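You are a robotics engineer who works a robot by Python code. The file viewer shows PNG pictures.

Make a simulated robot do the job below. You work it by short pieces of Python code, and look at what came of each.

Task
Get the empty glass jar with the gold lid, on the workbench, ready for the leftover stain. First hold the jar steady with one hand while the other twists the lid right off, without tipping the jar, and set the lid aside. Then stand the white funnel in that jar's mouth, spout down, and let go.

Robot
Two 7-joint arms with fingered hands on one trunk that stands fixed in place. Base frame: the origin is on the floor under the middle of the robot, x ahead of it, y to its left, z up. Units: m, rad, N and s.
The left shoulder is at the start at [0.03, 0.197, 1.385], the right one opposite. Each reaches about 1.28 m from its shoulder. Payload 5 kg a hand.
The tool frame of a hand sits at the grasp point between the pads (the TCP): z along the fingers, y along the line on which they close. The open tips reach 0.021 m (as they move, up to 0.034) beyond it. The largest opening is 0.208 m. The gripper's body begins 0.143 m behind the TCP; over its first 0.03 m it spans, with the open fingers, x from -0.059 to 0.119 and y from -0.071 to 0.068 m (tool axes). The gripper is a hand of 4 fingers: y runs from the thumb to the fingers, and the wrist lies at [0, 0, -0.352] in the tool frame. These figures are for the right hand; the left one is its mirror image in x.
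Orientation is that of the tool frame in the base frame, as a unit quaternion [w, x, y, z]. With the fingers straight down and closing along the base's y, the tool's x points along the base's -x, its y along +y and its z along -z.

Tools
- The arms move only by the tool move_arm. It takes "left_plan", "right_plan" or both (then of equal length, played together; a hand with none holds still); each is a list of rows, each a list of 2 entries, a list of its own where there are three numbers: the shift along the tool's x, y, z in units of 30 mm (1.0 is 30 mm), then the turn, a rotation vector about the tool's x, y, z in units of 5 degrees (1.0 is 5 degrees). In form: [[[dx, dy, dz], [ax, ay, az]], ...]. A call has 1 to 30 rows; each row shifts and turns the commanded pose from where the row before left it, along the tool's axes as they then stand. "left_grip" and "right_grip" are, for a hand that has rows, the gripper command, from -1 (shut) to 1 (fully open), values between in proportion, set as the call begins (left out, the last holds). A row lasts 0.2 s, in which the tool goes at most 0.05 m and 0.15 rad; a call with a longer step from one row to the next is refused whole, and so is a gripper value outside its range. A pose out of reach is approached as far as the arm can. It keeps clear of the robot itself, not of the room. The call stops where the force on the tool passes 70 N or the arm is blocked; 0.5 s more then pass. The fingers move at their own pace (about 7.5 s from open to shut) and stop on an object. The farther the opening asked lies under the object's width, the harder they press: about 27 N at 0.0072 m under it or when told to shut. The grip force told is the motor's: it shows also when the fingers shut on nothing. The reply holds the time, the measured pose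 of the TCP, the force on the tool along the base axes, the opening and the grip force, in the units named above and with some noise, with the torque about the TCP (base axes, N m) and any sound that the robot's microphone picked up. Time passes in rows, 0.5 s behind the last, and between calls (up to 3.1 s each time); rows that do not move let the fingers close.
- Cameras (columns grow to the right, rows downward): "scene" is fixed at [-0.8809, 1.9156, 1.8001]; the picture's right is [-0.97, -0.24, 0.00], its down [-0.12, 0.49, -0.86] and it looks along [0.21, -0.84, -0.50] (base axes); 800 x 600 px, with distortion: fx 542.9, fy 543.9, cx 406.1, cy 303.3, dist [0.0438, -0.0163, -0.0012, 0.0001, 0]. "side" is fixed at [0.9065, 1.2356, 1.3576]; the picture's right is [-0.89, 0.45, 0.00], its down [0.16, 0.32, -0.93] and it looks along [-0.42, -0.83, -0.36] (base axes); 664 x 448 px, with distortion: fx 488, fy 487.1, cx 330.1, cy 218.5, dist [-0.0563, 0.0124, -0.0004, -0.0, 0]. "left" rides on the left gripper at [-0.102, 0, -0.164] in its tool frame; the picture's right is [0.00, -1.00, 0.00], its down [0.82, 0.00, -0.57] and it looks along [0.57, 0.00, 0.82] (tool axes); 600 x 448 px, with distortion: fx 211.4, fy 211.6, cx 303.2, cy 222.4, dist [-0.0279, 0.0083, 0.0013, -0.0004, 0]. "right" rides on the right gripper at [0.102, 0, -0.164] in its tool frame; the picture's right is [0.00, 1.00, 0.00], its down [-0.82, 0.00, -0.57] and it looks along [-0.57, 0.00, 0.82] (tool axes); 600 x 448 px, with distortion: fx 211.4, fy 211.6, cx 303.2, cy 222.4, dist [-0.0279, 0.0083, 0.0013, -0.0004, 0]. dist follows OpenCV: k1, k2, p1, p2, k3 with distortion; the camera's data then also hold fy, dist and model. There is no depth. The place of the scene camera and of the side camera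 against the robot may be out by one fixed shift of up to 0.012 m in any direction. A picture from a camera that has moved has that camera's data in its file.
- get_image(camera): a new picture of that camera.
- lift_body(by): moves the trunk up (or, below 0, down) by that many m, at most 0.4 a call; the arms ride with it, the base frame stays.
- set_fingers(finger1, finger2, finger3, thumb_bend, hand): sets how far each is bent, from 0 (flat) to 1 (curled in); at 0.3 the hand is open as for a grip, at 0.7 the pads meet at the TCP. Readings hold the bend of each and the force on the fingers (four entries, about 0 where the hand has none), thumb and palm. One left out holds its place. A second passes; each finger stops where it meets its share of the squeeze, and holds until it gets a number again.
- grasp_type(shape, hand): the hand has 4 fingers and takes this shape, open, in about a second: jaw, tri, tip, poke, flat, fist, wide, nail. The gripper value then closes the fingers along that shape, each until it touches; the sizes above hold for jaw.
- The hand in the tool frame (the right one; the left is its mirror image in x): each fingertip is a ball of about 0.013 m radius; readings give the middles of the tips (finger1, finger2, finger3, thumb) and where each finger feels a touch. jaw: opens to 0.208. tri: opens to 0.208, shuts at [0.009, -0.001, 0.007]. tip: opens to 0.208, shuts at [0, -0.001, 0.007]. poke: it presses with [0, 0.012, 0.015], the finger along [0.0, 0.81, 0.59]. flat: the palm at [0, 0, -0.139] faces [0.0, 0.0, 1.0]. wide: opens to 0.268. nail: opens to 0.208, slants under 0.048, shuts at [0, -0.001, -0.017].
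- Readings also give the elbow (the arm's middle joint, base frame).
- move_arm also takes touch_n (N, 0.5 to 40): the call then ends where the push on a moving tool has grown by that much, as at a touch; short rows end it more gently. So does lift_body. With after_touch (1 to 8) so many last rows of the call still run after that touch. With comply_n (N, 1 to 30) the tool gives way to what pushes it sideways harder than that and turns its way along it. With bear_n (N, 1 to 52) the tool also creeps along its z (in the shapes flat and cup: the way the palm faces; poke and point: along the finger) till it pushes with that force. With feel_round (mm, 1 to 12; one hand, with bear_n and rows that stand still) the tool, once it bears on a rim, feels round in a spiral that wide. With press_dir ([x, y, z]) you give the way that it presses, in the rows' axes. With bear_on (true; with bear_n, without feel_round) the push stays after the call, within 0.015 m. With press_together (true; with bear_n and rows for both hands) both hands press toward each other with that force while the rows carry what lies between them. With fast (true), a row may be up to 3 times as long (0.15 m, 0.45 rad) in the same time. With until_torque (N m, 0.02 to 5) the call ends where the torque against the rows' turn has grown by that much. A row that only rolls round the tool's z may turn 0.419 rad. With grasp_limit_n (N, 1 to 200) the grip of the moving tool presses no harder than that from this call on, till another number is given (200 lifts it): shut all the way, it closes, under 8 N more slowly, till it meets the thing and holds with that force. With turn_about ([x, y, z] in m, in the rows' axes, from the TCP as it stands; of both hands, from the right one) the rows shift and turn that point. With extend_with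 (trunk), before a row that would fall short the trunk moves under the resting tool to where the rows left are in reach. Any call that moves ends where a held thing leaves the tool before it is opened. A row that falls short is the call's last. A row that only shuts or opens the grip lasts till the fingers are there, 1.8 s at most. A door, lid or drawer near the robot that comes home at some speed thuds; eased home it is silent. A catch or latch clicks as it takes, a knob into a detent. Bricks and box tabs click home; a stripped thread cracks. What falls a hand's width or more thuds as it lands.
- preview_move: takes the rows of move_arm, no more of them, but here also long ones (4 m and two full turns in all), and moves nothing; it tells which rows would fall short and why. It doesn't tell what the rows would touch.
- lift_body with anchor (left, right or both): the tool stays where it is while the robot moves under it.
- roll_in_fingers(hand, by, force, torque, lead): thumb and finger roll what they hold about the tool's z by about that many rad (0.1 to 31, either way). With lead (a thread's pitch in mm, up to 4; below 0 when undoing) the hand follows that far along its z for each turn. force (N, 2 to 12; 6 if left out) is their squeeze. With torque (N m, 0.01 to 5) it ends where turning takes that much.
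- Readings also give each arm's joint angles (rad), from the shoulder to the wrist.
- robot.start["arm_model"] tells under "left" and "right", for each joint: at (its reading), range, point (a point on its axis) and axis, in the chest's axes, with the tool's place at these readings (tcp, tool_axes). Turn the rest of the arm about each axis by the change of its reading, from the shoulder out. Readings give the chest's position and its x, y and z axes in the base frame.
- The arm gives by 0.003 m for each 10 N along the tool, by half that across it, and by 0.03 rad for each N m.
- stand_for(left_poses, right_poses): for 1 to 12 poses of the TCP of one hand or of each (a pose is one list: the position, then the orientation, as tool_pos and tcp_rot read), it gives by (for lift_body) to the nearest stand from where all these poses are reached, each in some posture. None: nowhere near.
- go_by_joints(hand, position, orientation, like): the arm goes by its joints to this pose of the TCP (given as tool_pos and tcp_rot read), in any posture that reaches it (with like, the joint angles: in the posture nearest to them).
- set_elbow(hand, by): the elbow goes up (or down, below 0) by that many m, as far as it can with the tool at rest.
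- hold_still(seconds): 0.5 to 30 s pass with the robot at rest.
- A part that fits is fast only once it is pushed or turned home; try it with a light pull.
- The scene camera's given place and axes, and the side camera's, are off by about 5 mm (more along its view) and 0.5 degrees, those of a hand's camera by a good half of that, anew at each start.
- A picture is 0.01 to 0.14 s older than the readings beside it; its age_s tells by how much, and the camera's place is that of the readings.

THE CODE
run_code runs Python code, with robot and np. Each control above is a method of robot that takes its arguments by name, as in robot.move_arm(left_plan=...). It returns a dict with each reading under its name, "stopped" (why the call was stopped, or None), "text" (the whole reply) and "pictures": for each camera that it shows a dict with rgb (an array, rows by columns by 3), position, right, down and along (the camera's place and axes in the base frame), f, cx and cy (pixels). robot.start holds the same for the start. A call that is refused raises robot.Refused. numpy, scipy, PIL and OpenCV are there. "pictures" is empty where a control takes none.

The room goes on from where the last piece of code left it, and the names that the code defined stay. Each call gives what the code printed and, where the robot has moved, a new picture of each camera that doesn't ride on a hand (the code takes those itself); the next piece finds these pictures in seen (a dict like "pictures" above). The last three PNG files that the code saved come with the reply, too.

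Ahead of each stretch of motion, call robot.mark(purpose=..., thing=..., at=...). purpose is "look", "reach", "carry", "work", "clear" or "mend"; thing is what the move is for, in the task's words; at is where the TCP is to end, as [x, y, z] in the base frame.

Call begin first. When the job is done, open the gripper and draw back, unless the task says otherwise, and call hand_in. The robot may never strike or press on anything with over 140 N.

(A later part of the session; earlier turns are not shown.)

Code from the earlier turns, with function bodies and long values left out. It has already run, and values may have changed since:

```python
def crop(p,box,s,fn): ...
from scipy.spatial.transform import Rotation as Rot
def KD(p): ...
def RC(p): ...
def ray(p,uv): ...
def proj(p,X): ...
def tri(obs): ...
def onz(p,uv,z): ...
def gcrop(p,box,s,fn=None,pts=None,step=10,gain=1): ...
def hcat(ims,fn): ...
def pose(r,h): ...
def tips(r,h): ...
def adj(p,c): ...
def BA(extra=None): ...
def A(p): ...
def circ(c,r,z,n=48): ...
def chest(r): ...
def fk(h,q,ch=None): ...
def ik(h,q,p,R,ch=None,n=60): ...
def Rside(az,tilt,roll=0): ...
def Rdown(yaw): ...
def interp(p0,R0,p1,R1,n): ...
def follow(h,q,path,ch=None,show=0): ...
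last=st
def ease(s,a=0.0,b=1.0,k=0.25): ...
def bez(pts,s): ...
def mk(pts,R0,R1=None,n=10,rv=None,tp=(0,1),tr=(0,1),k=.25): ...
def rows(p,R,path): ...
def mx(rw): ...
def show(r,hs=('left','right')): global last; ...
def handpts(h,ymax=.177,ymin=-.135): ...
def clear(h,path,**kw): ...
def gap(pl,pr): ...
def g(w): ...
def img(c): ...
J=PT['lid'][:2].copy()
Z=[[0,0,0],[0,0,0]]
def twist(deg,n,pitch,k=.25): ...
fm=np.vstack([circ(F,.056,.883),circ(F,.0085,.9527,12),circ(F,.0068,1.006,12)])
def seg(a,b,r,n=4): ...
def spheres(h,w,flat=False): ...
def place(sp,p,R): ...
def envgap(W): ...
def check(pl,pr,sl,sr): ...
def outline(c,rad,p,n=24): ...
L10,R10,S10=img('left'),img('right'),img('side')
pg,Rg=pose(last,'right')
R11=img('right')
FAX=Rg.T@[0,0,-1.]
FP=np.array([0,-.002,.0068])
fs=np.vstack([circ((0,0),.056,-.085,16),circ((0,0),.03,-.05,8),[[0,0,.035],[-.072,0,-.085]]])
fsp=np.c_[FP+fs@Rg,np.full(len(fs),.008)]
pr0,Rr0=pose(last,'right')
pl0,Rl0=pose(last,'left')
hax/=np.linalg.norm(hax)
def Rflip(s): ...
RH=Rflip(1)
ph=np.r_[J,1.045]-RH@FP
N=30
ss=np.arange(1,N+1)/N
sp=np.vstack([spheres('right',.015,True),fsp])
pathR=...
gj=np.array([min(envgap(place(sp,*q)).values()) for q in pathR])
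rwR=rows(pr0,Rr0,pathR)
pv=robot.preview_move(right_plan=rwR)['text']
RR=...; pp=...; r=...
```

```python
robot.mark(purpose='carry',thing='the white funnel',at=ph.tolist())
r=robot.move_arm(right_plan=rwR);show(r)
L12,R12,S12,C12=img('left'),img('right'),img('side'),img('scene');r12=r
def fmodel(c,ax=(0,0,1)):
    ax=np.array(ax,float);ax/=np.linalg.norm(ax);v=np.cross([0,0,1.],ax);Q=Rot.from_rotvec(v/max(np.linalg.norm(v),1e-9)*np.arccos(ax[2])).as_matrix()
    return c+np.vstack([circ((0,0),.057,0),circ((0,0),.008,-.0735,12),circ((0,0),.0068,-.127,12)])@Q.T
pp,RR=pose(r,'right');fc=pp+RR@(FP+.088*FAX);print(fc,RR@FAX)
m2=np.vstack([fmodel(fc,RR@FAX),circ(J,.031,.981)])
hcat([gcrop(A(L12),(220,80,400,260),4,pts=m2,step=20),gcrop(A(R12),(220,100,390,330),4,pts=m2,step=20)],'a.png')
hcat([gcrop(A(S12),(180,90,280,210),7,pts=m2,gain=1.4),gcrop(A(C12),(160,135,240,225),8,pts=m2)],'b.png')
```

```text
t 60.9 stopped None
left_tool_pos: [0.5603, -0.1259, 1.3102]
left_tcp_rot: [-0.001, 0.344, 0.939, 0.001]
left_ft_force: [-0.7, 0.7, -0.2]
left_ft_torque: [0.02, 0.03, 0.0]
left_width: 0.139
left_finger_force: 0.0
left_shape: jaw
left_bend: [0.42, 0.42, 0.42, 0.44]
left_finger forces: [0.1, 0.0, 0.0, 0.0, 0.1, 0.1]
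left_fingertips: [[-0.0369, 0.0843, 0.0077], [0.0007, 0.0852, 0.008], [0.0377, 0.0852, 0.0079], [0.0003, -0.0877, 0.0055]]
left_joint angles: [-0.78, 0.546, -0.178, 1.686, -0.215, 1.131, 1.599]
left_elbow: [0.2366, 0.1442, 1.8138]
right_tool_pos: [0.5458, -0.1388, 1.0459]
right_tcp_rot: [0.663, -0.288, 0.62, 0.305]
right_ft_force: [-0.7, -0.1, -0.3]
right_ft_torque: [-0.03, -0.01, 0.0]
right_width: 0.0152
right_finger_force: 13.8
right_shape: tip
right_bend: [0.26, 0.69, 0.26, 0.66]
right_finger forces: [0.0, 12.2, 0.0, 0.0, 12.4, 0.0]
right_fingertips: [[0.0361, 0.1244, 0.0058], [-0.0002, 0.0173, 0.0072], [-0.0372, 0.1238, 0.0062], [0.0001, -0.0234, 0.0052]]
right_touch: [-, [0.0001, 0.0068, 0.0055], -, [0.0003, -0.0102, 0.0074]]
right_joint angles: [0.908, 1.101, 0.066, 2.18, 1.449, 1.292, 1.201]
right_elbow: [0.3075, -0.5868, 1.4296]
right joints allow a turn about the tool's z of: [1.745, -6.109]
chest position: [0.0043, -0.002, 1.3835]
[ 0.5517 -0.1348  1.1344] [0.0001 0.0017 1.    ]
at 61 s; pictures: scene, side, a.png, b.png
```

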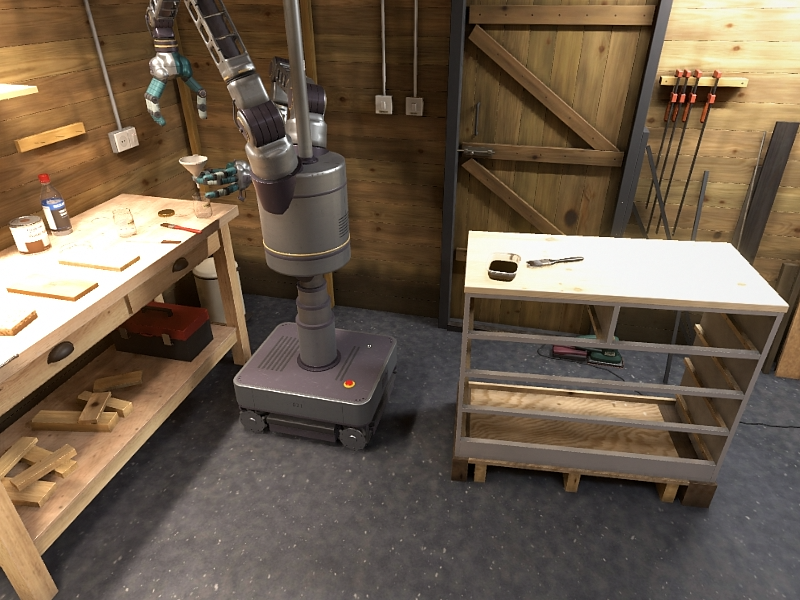

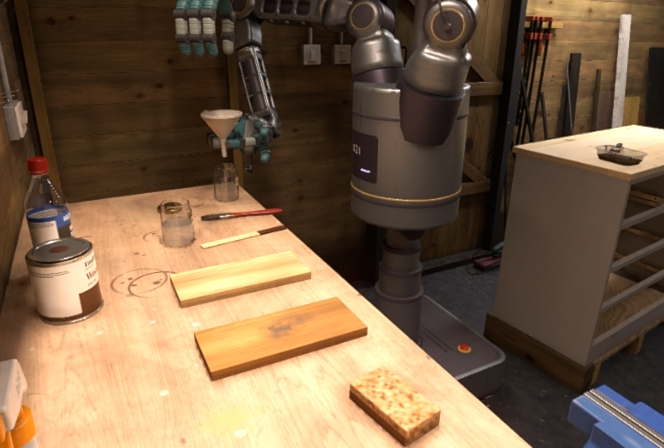

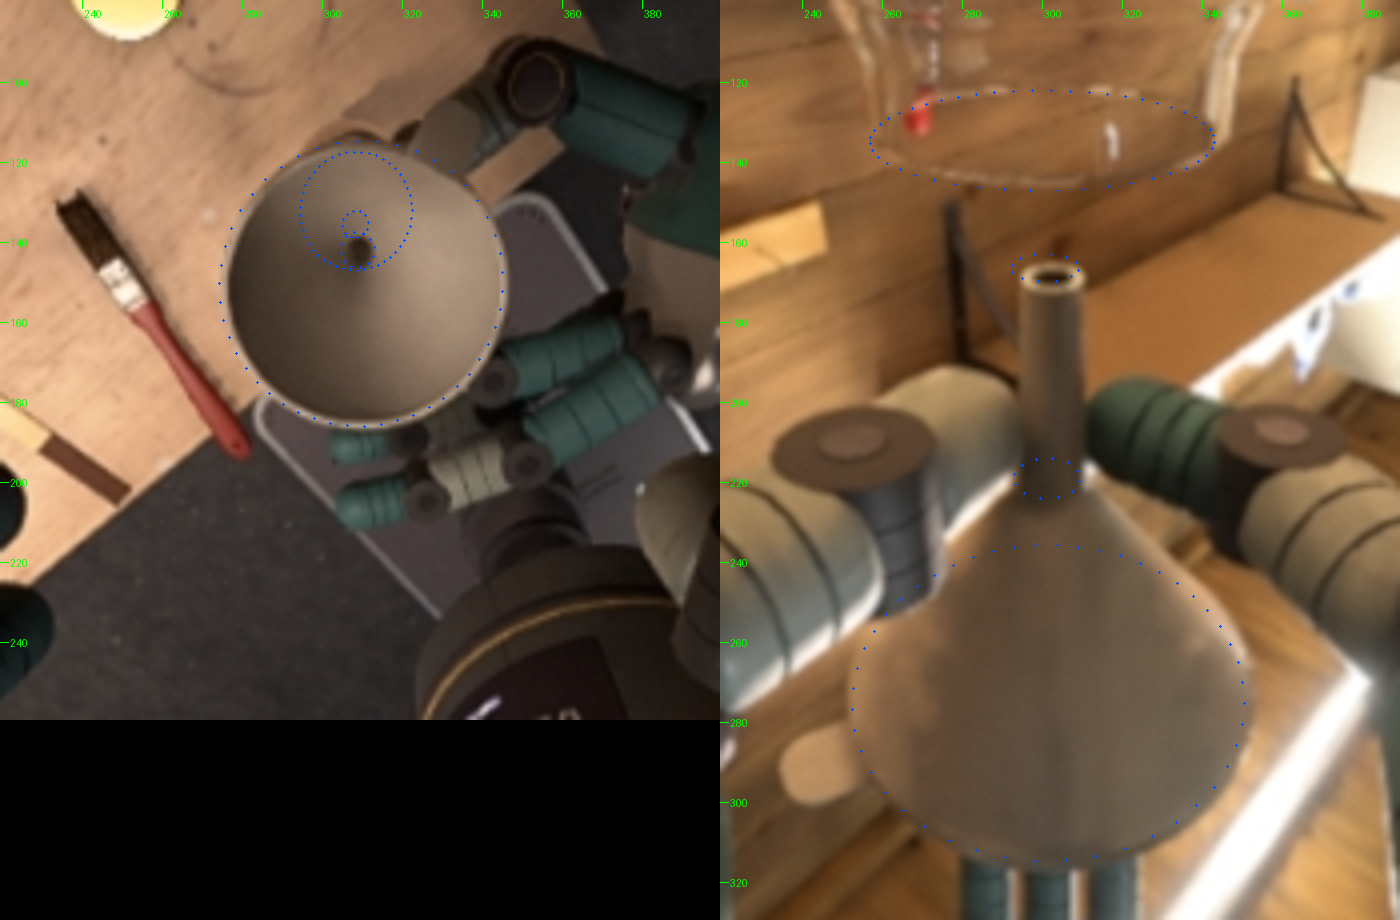

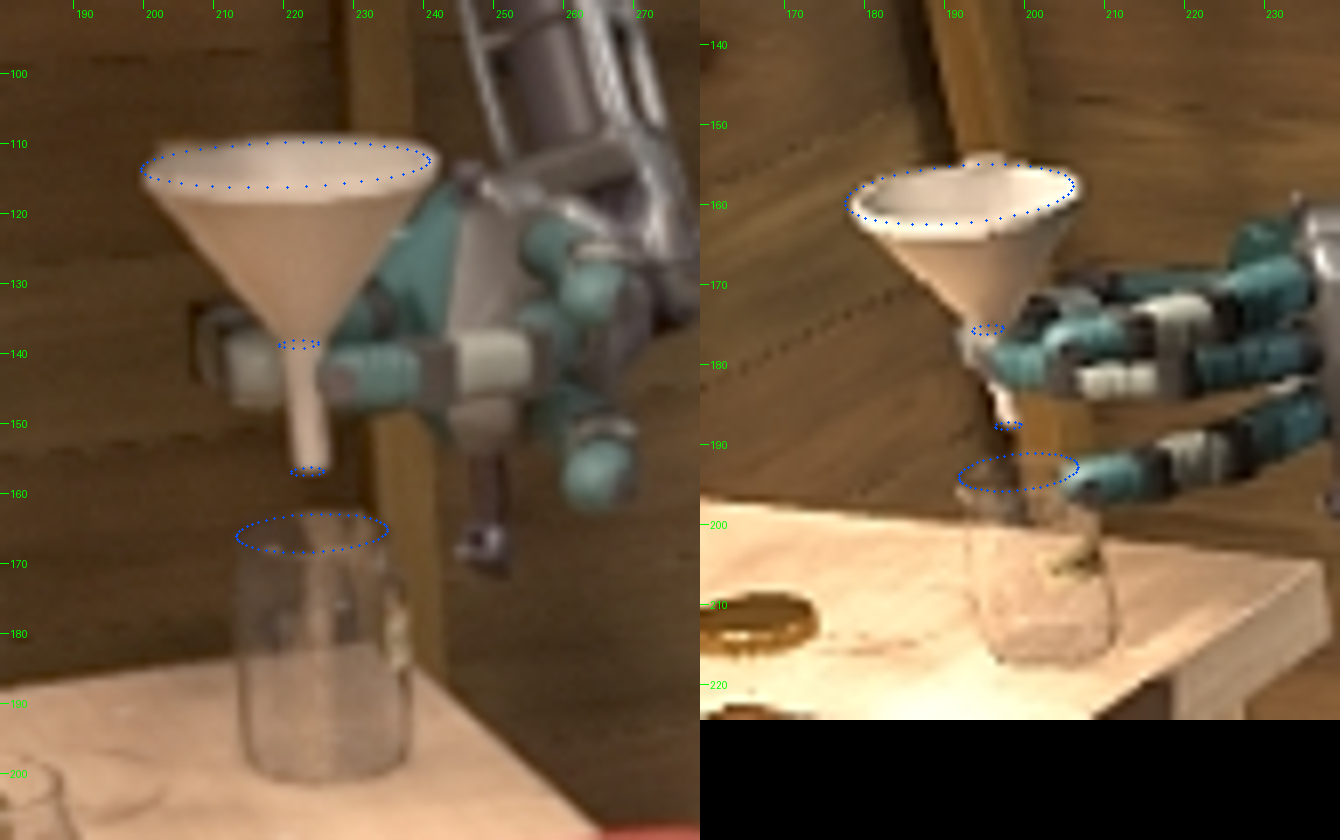

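```python
fc=np.array([.5507,-.1362,1.1345])
pr0,Rr0=pose(last,'right');pl0,Rl0=pose(last,'left')
RL2=Rdown(-40);pe=np.r_[fc[:2],1.125]-RL2@[0,-.0005,0];N=12
pathL=mk([pl0,pe+[0,0,.1],pe],Rl0,RL2,N)
check(pathL,[(pr0,Rr0)]*N,spheres('left',.14),spheres('right',.21))
robot.mark(purpose='reach',thing='the white funnel',at=pe.tolist())
r=robot.move_arm(left_plan=rows(pl0,Rl0,pathL),grasp_limit_n=6);show(r)
L13,R13,S13=img('left'),img('right'),img('side');r13=r
m2=np.vstack([fmodel(fc),circ(J,.031,.981),tips(r,'left')])
hcat([gcrop(A(L13),(180,100,430,310),3,pts=m2,step=20,gain=1.3),gcrop(A(R13),(200,110,410,380),3,pts=m2,step=20)],'a.png')
gcrop(A(S13),(170,70,290,210),7,'b.png',pts=m2,gain=1.4)
```

```text
{'L': {'jar': 0.128, 'lid': 0.217, 'jar2': 0.228, 'bottle': 0.37, 'can': 0.488, 'bench': 0.223, 'wall': 0.428}, 'R': {'jar': 0.073, 'lid': 0.168, 'jar2': 0.281, 'bottle': 0.463, 'can': 0.581, 'bench': 0.036, 'wall': 0.443}} between [0.204 0.194 0.179 0.16  0.141 0.122 0.104 0.087 0.07  0.058 0.052 0.05 ]
t 64.0 stopped None
left_tool_pos: [0.5518, -0.1352, 1.1255]
left_tcp_rot: [-0.001, 0.344, 0.939, 0.001]
left_ft_force: [-0.8, -0.1, 0.0]
left_ft_torque: [-0.01, 0.05, 0.01]
left_width: 0.139
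left_finger_force: 0.0
left_shape: jaw
left_bend: [0.42, 0.42, 0.42, 0.44]
left_finger forces: [0.0, 0.1, 0.1, 0.0, 0.0, 0.0]
left_fingertips: [[-0.0369, 0.0843, 0.0077], [0.0007, 0.0852, 0.008], [0.0377, 0.0852, 0.0079], [0.0003, -0.0877, 0.0055]]
left_joint angles: [-0.728, 0.737, -0.183, 1.855, -0.246, 0.768, 1.642]
left_elbow: [0.2963, 0.0955, 1.7733]
right_tool_pos: [0.5459, -0.1389, 1.046]
right_tcp_rot: [0.662, -0.289, 0.621, 0.305]
right_ft_force: [0.1, 0.7, -0.4]
right_ft_torque: [0.02, -0.01, 0.0]
right_width: 0.0147
right_finger_force: 14.2
right_shape: tip
right_bend: [0.26, 0.68, 0.26, 0.66]
right_finger forces: [0.1, 11.4, 0.1, 0.0, 11.6, 0.0]
right_fingertips: [[0.0361, 0.1244, 0.0058], [0.0002, 0.0177, 0.0083], [-0.0372, 0.1238, 0.0062], [0.0001, -0.0234, 0.0052]]
right_touch: [-, [0.0003, 0.0094, 0.0052], -, [0.0001, -0.01, 0.006]]
right_joint angles: [0.908, 1.1, 0.066, 2.182, 1.45, 1.29, 1.201]
right_elbow: [0.3051, -0.5869, 1.4331]
left joints allow a turn about the tool's z of: [5.411, -2.443]
chest position: [0.0045, -0.0019, 1.3838]
at 64 s; pictures: scene, side, a.png, b.png
```

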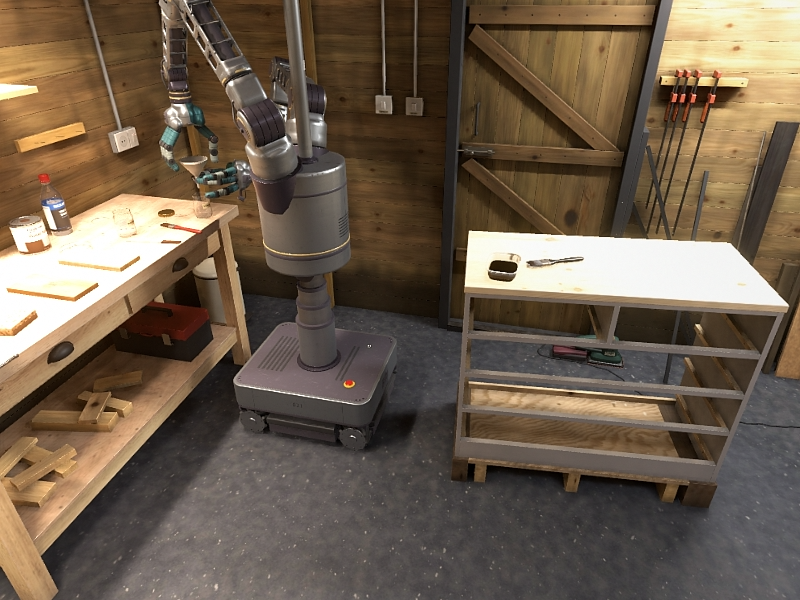

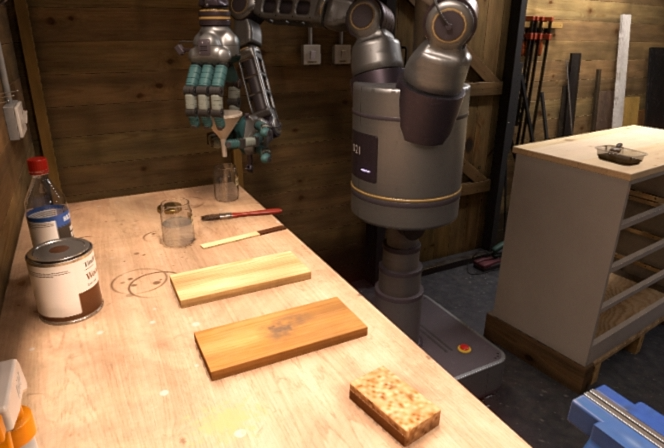

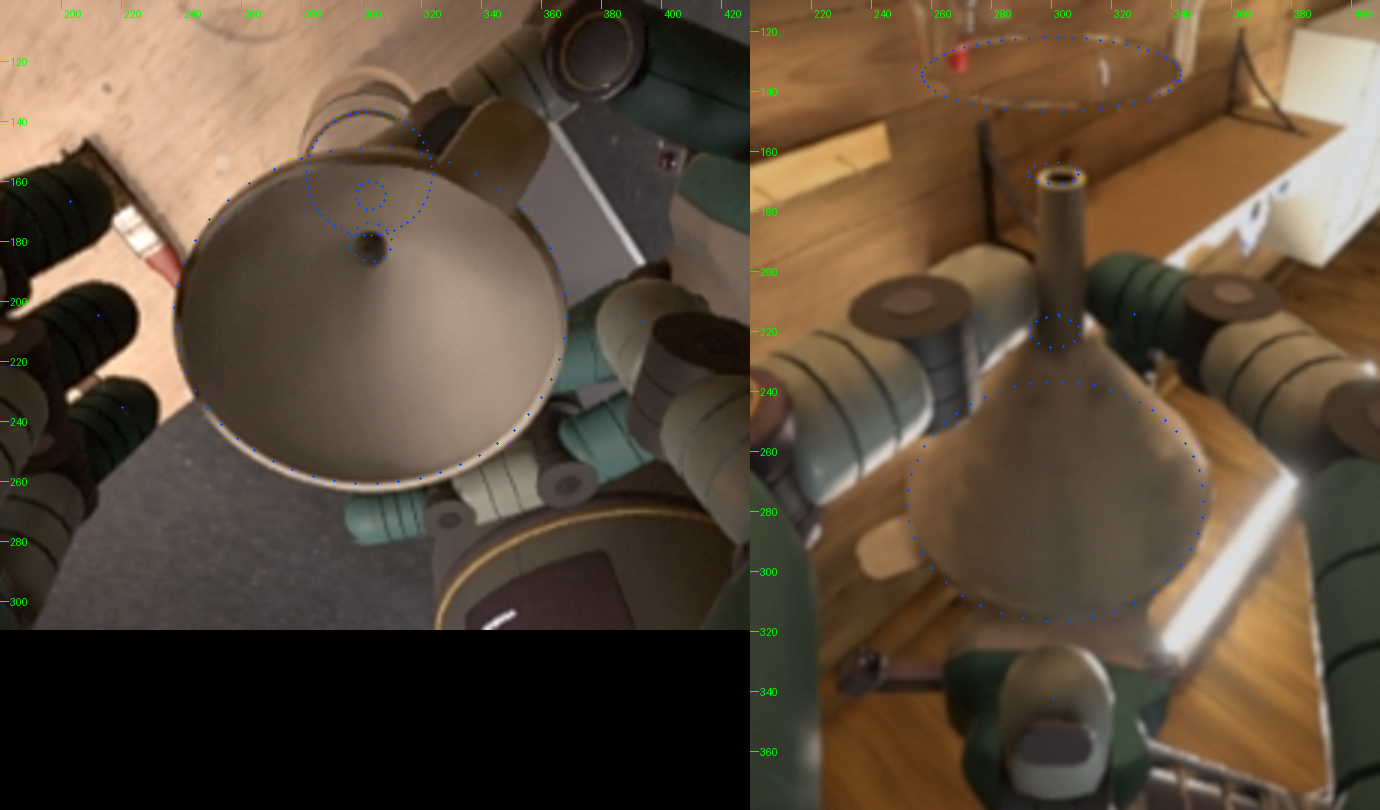

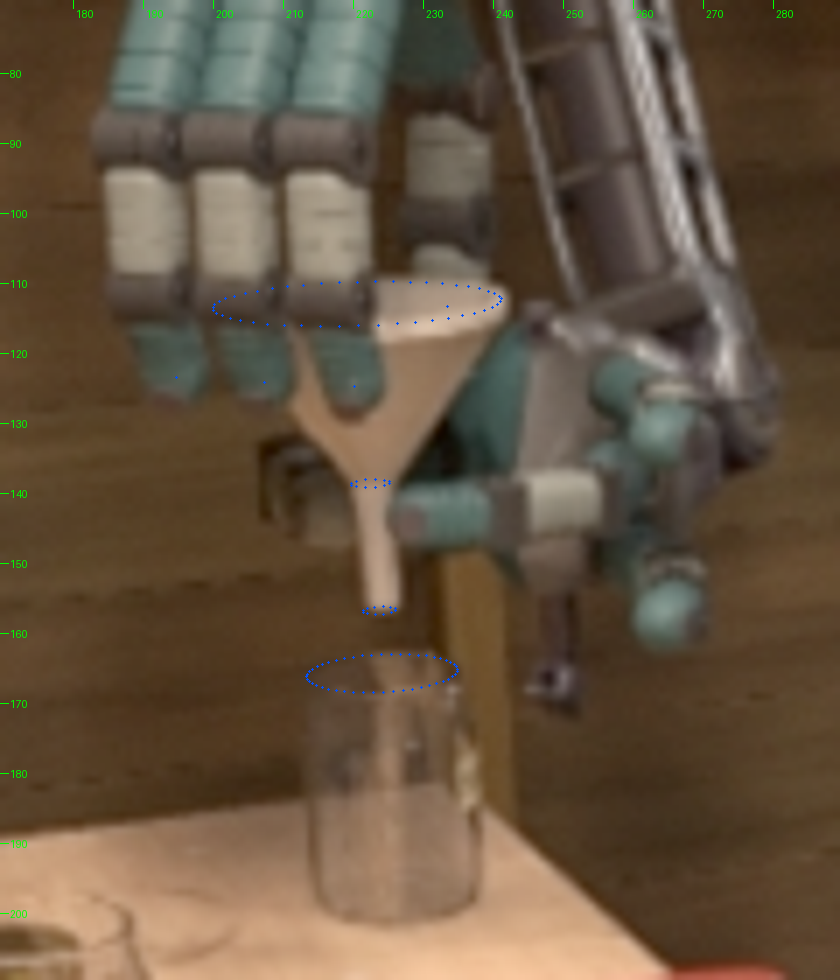

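```python
robot.mark(purpose='reach',thing='the white funnel',at=list(map(float,last['left_tool_pos'])))
r=robot.set_fingers(finger1=.58,finger2=.537,finger3=.58,thumb_bend=.53,hand='left');show(r)
L14,R14,S14=img('left'),img('right'),img('side');r14=r
m2=np.vstack([fmodel(fc),circ(J,.031,.981),tips(r,'left')])
hcat([gcrop(A(L14),(180,100,430,310),3,pts=m2,step=20,gain=1.3),gcrop(A(R14),(200,110,410,380),3,pts=m2,step=20)],'a.png')
gcrop(A(S14),(170,70,290,210),7,'b.png',pts=m2,gain=1.4)
```

```text
t 65.4 stopped None
left_tool_pos: [0.5518, -0.1367, 1.1266]
left_tcp_rot: [-0.001, 0.344, 0.939, 0.001]
left_ft_force: [0.2, -0.6, -1.0]
left_mean force: [-0.05, -0.24, 0.25]
left_ft_torque: [-0.01, 0.02, 0.03]
left_width: 0.1282
left_finger_force: 0.2
left_shape: fingers
left_bend: [0.48, 0.48, 0.48, 0.49]
left_finger forces: [0.0, 0.3, 0.1, 0.1, 0.4, 0.0]
left_fingertips: [[-0.0372, 0.0687, 0.0079], [0.0, 0.0694, 0.008], [0.0366, 0.0696, 0.0083], [0.0, -0.0693, 0.006]]
left_touch: [-, -, -, [-0.0015, -0.0566, -0.002]]
left_joint angles: [-0.728, 0.737, -0.183, 1.855, -0.246, 0.768, 1.644]
left_elbow: [0.2963, 0.0955, 1.7733]
right_tool_pos: [0.546, -0.139, 1.0459]
right_tcp_rot: [0.662, -0.288, 0.621, 0.305]
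right_ft_force: [0.5, 0.7, 0.0]
right_mean force: [0.03, 0.11, -0.47]
right_ft_torque: [-0.01, 0.03, -0.03]
right_width: 0.0147
right_finger_force: 13.7
right_shape: tip
right_bend: [0.26, 0.68, 0.26, 0.66]
right_finger forces: [0.1, 11.4, 0.1, 0.0, 11.6, 0.1]
right_fingertips: [[0.0361, 0.1244, 0.0058], [0.0002, 0.0177, 0.0083], [-0.0372, 0.1238, 0.0062], [0.0001, -0.0234, 0.0052]]
right_touch: [-, [-0.0012, 0.0076, 0.0061], -, [-0.0003, -0.0102, 0.0055]]
right_joint angles: [0.908, 1.1, 0.066, 2.182, 1.45, 1.29, 1.201]
right_elbow: [0.3051, -0.5869, 1.4331]
chest position: [0.0045, -0.0021, 1.3838]
at 65 s; pictures: scene, side, a.png, b.png
```

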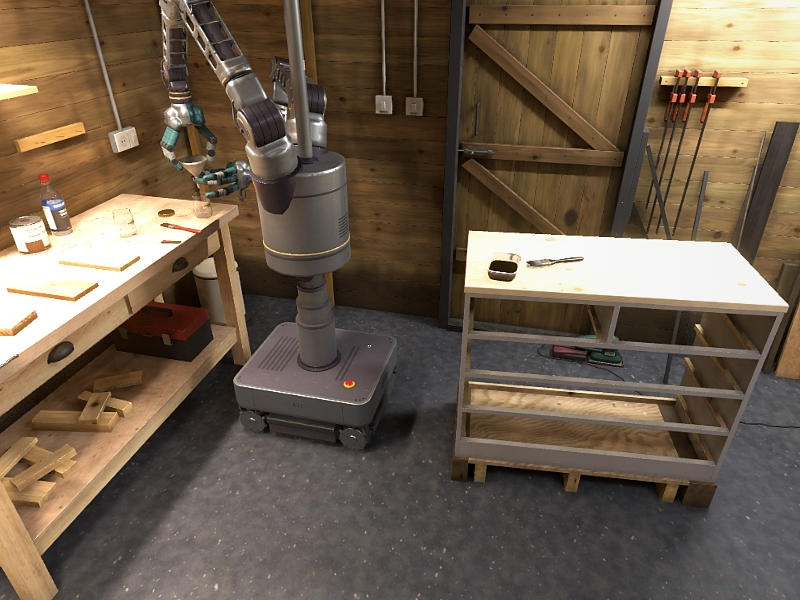

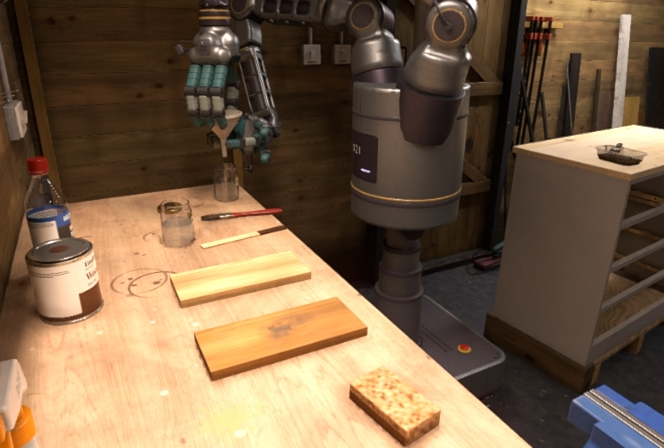

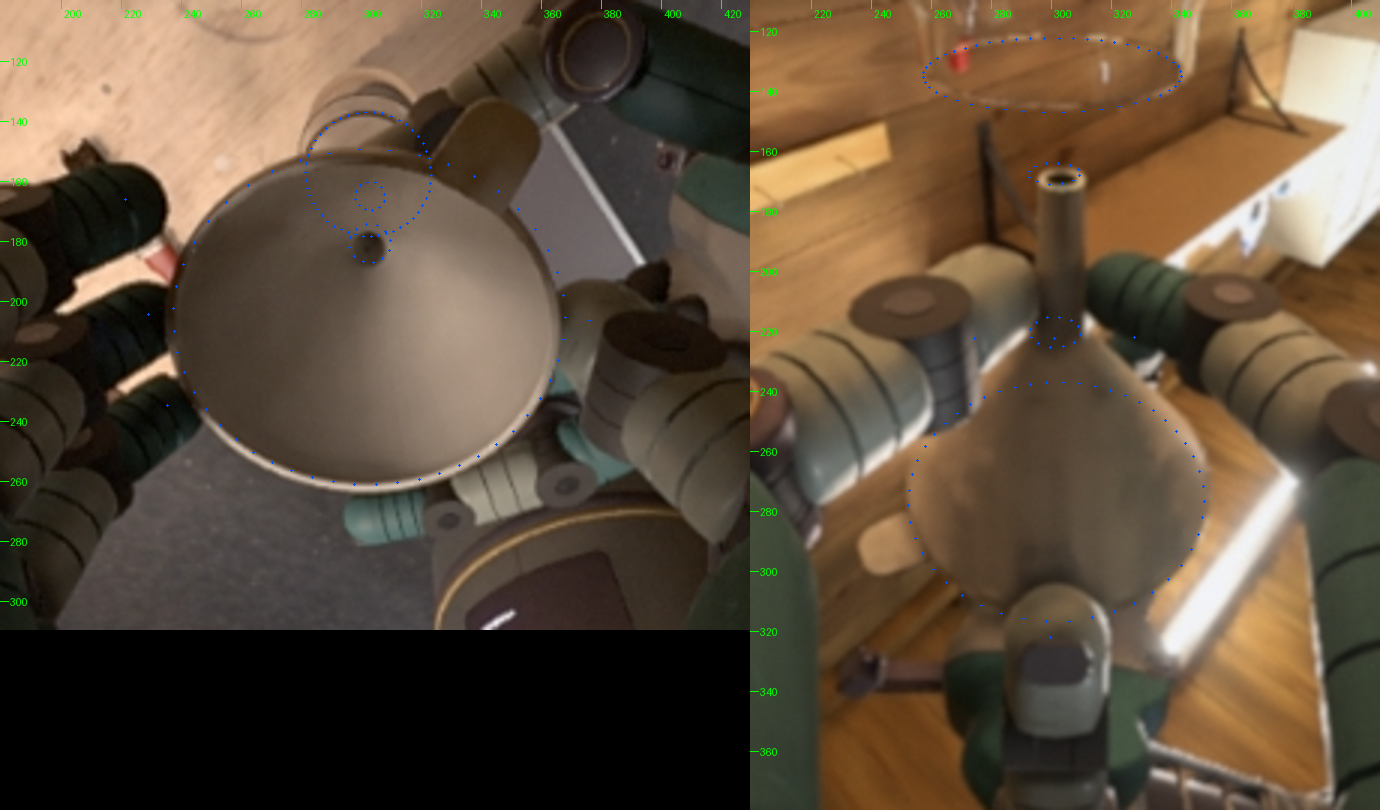

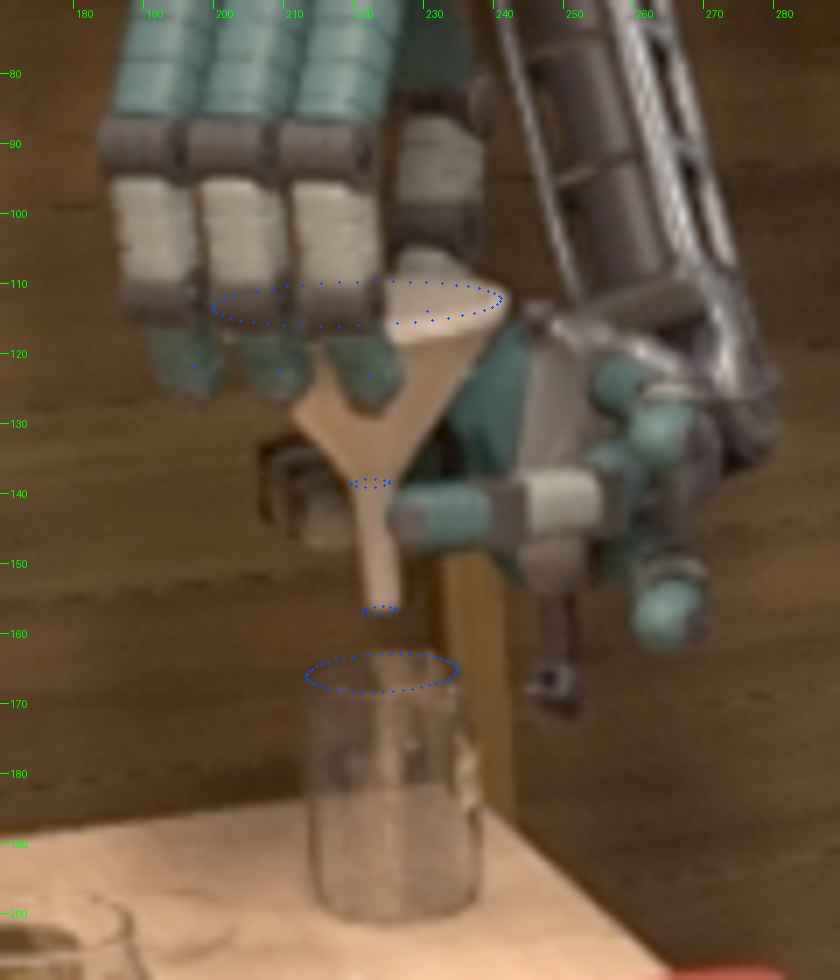

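```python
r=robot.hold_still(seconds=1.5);show(r)
def look():
    global L14,R14,S14
    L14,R14,S14=img('left'),img('right'),img('side')
    m2=np.vstack([fmodel(fc),circ(J,.031,.981),tips(last,'left')])
    hcat([gcrop(A(L14),(180,100,430,310),3,pts=m2,step=20,gain=1.3),gcrop(A(R14),(200,90,410,380),3,pts=m2,step=20)],'a.png')
    gcrop(A(S14),(170,70,290,210),6,'b.png',pts=m2,gain=1.4)
look()
```

```text
t 66.9 stopped None
left_tool_pos: [0.5517, -0.1369, 1.1267]
left_tcp_rot: [-0.002, 0.343, 0.939, 0.0]
left_ft_force: [-0.8, -0.6, 0.3]
left_mean force: [-0.69, -1.11, -0.14]
left_ft_torque: [-0.08, 0.08, 0.04]
left_width: 0.1125
left_finger_force: 6.8
left_shape: fingers
left_bend: [0.53, 0.49, 0.52, 0.51]
left_finger forces: [1.6, 2.6, 1.6, 0.1, 7.2, 0.0]
left_fingertips: [[-0.0367, 0.0562, 0.0089], [0.0001, 0.0687, 0.0089], [0.0373, 0.0595, 0.0084], [0.0004, -0.0662, 0.0066]]
left_touch: [[-0.0296, 0.0495, 0.0008], [0.0021, 0.0603, 0.0003], [0.0307, 0.0527, 0.0017], [-0.0019, -0.0553, -0.0021]]
left_joint angles: [-0.726, 0.737, -0.182, 1.855, -0.244, 0.768, 1.641]
left_elbow: [0.2968, 0.0937, 1.7683]
right_tool_pos: [0.5462, -0.1387, 1.0458]
right_tcp_rot: [0.662, -0.289, 0.621, 0.305]
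right_ft_force: [1.2, 0.5, -0.8]
right_mean force: [0.68, 0.94, -0.44]
right_ft_torque: [-0.03, -0.06, 0.02]
right_width: 0.0147
right_finger_force: 14.4
right_shape: tip
right_bend: [0.26, 0.68, 0.26, 0.67]
right_finger forces: [0.0, 11.1, 0.0, 0.0, 11.1, 0.0]
right_fingertips: [[0.0361, 0.1244, 0.0058], [0.0002, 0.0177, 0.0083], [-0.0372, 0.1238, 0.0062], [0.0001, -0.0234, 0.0052]]
right_touch: [-, [-0.0011, 0.0079, 0.0056], -, [0.0006, -0.0098, 0.0068]]
right_joint angles: [0.906, 1.1, 0.066, 2.182, 1.45, 1.29, 1.201]
right_elbow: [0.3051, -0.5869, 1.4331]
chest position: [0.0045, -0.0021, 1.3838]
at 67 s; pictures: scene, side, a.png, b.png
```

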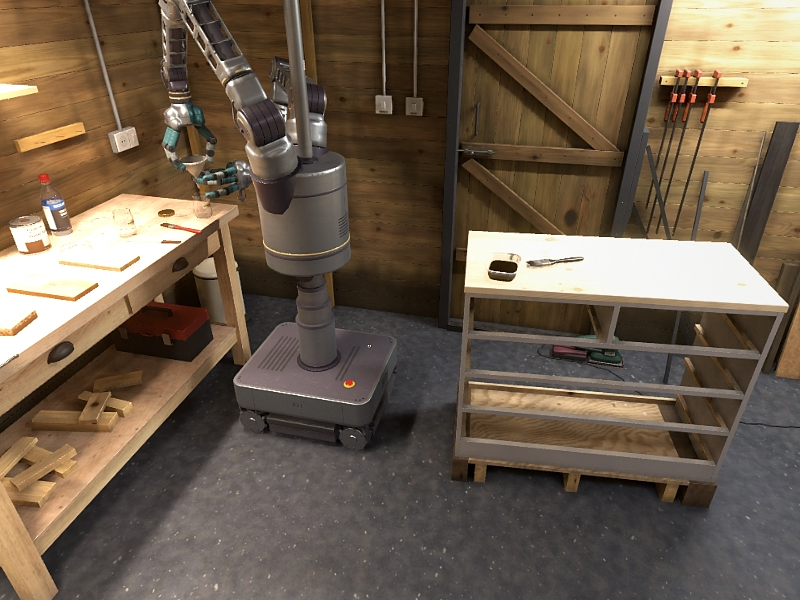

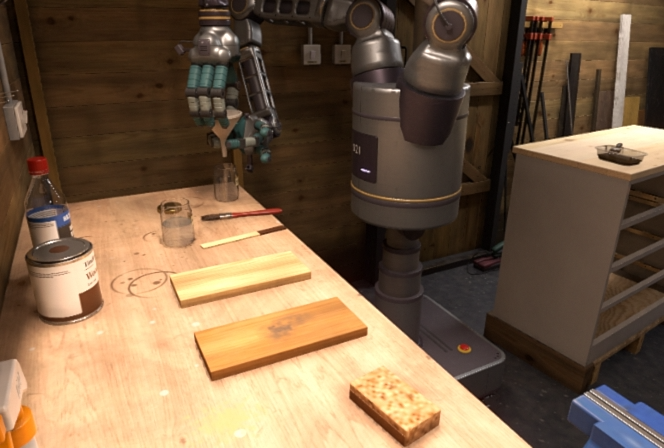

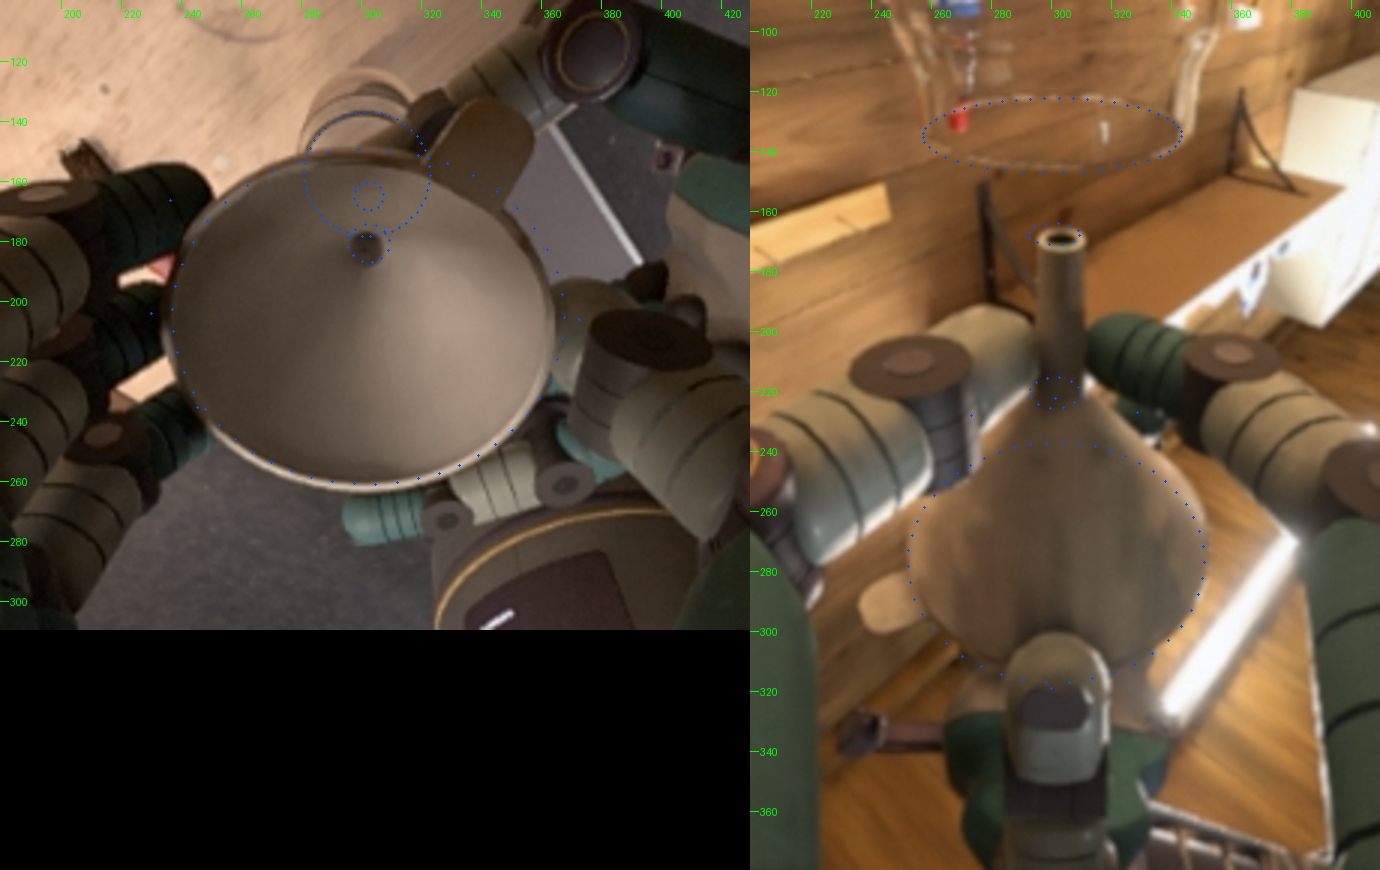

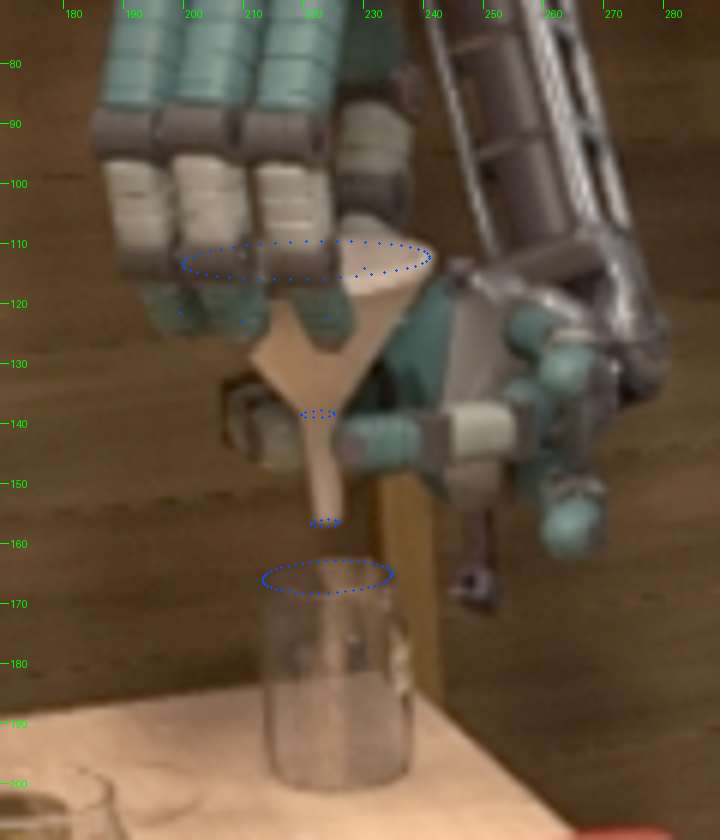

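```python
pr0,Rr0=pose(last,'right');pl0,Rl0=pose(last,'left')
hb=np.r_[Rr0[:2,2],0];hb/=np.linalg.norm(hb);pe=pr0-.17*hb+[.01,-.01,0];N=16
pathR=mk([pr0,pr0-.08*hb,pe],Rr0,None,N,tp=(.25,1))
check([(pl0,Rl0)]*N,pathR,spheres('left',.11),spheres('right',.08,True))
rwR=rows(pr0,Rr0,pathR);pv=robot.preview_move(right_plan=rwR)['text'];print(pv)
if pv.startswith('every'):
    robot.mark(purpose='clear',thing='the white funnel',at=pe.tolist())
    r=robot.move_arm(right_plan=rwR,right_grip=g(.11));show(r);look()
```

```text
{'L': {'jar': 0.125, 'lid': 0.22, 'jar2': 0.241, 'bottle': 0.381, 'can': 0.504, 'bench': 0.224, 'wall': 0.438}, 'R': {'jar': 0.051, 'lid': 0.174, 'jar2': 0.277, 'bottle': 0.468, 'can': 0.573, 'bench': 0.036, 'wall': 0.492}} between [0.062 0.062 0.062 0.062 0.064 0.07  0.067 0.063 0.06  0.061 0.064 0.07  0.08  0.09  0.097 0.099]
every row is in reach
right fingertips at the last pose, as now bent (base frame): [[0.356, -0.192, 1.011], [0.437, -0.261, 1.048], [0.353, -0.196, 1.084], [0.466, -0.29, 1.048]]
t 72.1 stopped None
left_tool_pos: [0.5518, -0.1367, 1.1265]
left_tcp_rot: [-0.002, 0.344, 0.939, 0.001]
left_ft_force: [0.2, 0.4, -0.6]
left_ft_torque: [0.05, -0.01, -0.02]
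left_width: 0.1118
left_finger_force: 4.7
left_shape: fingers
left_bend: [0.54, 0.49, 0.53, 0.51]
left_finger forces: [0.9, 2.2, 1.4, 0.0, 4.8, 0.1]
left_fingertips: [[-0.0367, 0.0562, 0.0089], [-0.0002, 0.0686, 0.0096], [0.0373, 0.0577, 0.0088], [0.0004, -0.0662, 0.0066]]
left_touch: [[-0.0302, 0.0499, 0.0011], [0.0025, 0.0593, 0.0009], [0.0314, 0.0518, 0.0002], [-0.0005, -0.0544, -0.0011]]
left_joint angles: [-0.726, 0.737, -0.183, 1.855, -0.246, 0.768, 1.642]
left_elbow: [0.2968, 0.0937, 1.7683]
right_tool_pos: [0.4448, -0.2789, 1.0461]
right_tcp_rot: [0.661, -0.289, 0.622, 0.305]
right_ft_force: [-0.8, -0.5, 0.7]
right_ft_torque: [0.02, 0.01, 0.03]
right_width: 0.1087
right_finger_force: 0.0
right_shape: tip
right_bend: [0.0, 0.49, 0.0, 0.49]
right_finger forces: [0.0, 0.0, 0.0, 0.0, 0.1, 0.0]
right_fingertips: [[0.0372, 0.163, -0.018], [-0.0006, 0.067, 0.0079], [-0.037, 0.1646, -0.0201], [0.0007, -0.0704, 0.0066]]
right_joint angles: [1.079, 1.0, -0.112, 2.108, 1.155, 1.466, 1.33]
right_elbow: [0.2248, -0.6298, 1.4634]
right joints allow a turn about the tool's z of: [1.745, -5.934]
chest position: [0.0029, -0.0038, 1.3832]
at 72 s; pictures: scene, side, a.png, b.png
```

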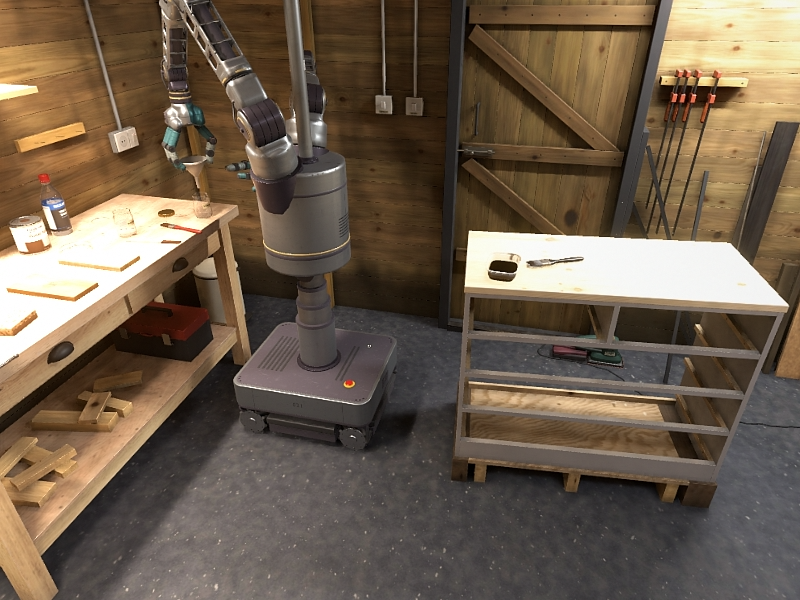

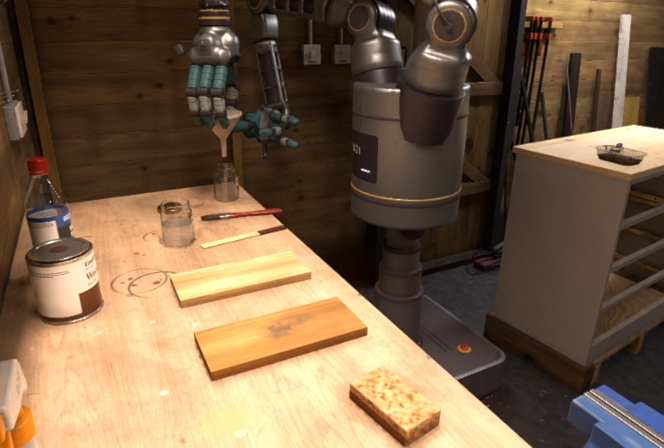

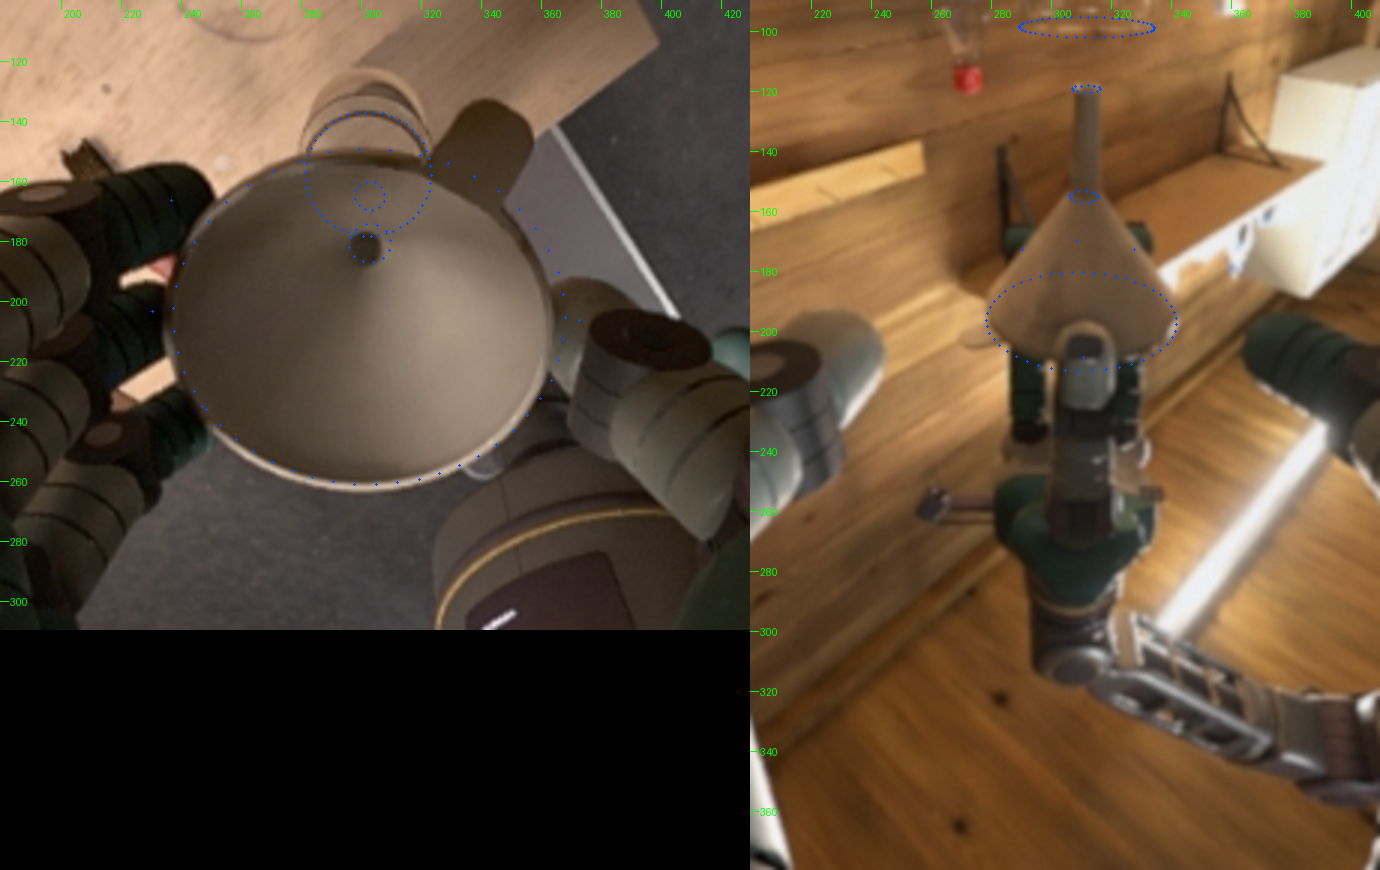

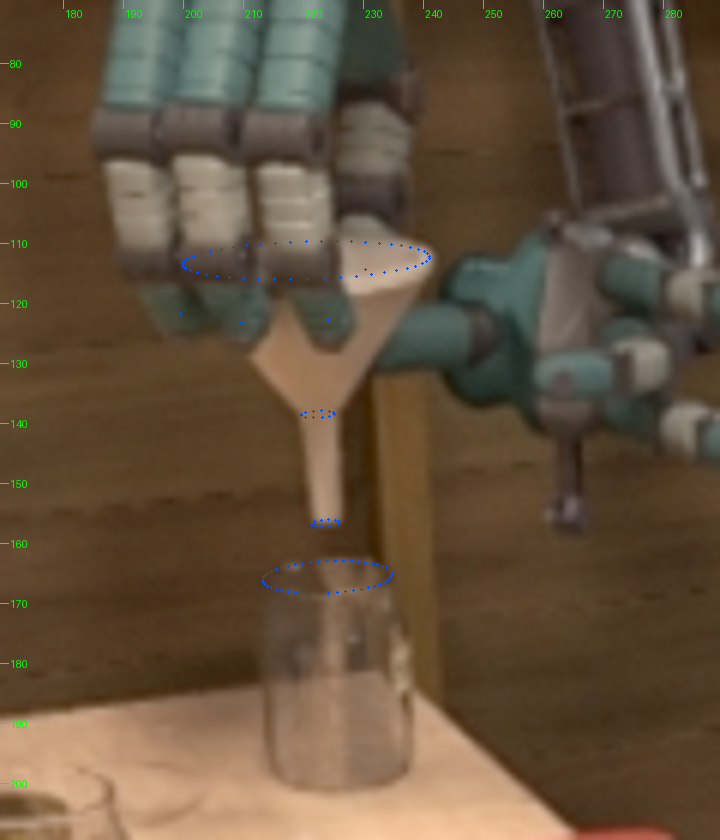

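```python
pl0,Rl0=pose(last,'left');N=10
pathL=mk([pl0,pl0+[-.0003,-.0006,-.099]],Rl0,None,N)
robot.mark(purpose='carry',thing='the white funnel',at=(pl0+[-.0003,-.0006,-.11]).tolist())
r=robot.move_arm(left_plan=rows(pl0,Rl0,pathL));show(r,['left'])
if r['stopped'] is None and r['left_ft_force'][2]<1.5:
    r=robot.move_arm(left_plan=[[[0,0,d/30],[0,0,0]] for d in[2,2,1.5,1.5]+[1]*8],touch_n=1.5);show(r,['left'])
def look2():
    global L15,R15,S15,C15
    L15,R15,S15,C15=img('left'),img('right'),img('side'),img('scene')
    m2=np.vstack([fmodel(np.r_[J,1.0245]),circ(J,.031,.981)])
    hcat([gcrop(A(L15),(180,100,430,310),3,pts=m2,step=20,gain=1.3),gcrop(A(R15),(250,5,370,165),5,pts=m2,step=20).rotate(180)],'a.png')
    hcat([gcrop(A(S15),(180,120,270,210),8,pts=m2,gain=1.4),gcrop(A(C15),(165,155,235,225),9,pts=m2)],'b.png')
look2()
```

```text
t 74.4 stopped None
left_tool_pos: [0.5516, -0.1383, 1.0259]
left_tcp_rot: [-0.002, 0.344, 0.939, 0.001]
left_ft_force: [0.3, 0.0, -0.2]
left_ft_torque: [0.01, 0.0, 0.0]
left_width: 0.1118
left_finger_force: 4.4
left_shape: fingers
left_bend: [0.54, 0.49, 0.53, 0.51]
left_finger forces: [0.9, 2.2, 1.4, 0.1, 4.8, 0.0]
left_fingertips: [[-0.0367, 0.0562, 0.0089], [-0.0002, 0.0686, 0.0096], [0.0373, 0.0577, 0.0088], [0.0004, -0.0662, 0.0066]]
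left_touch: [[-0.03, 0.05, 0.0015], [0.0017, 0.0601, 0.0011], [0.0314, 0.0505, 0.0011], [-0.0009, -0.0537, -0.0026]]
left_joint angles: [-0.702, 0.887, -0.204, 1.873, -0.25, 0.593, 1.648]
left_elbow: [0.3388, 0.0543, 1.7244]
left joints allow a turn about the tool's z of: [5.411, -2.443]
chest position: [0.0031, -0.0039, 1.3832]
t 77.3 stopped None
left_tool_pos: [0.5509, -0.1366, 1.0109]
left_tcp_rot: [-0.002, 0.344, 0.939, 0.001]
left_ft_force: [0.9, 0.1, -0.1]
left_ft_torque: [-0.02, 0.05, -0.02]
left_width: 0.1065
left_finger_force: 1.8
left_shape: fingers
left_bend: [0.54, 0.51, 0.55, 0.53]
left_finger forces: [0.0, 1.0, 0.8, 0.0, 2.2, 0.0]
left_fingertips: [[-0.0368, 0.0543, 0.0092], [-0.0003, 0.0623, 0.0091], [0.0369, 0.0515, 0.0085], [0.0001, -0.0622, 0.007]]
left_touch: [-, [0.002, 0.0524, 0.002], [0.03, 0.0469, -0.0026], [-0.0006, -0.0502, -0.003]]
left_joint angles: [-0.696, 0.909, -0.208, 1.874, -0.251, 0.569, 1.648]
left_elbow: [0.3473, 0.0493, 1.7183]
left joints allow a turn about the tool's z of: [5.411, -2.443]
chest position: [0.003, -0.0039, 1.3832]
at 77 s; pictures: scene, side, a.png, b.png
```

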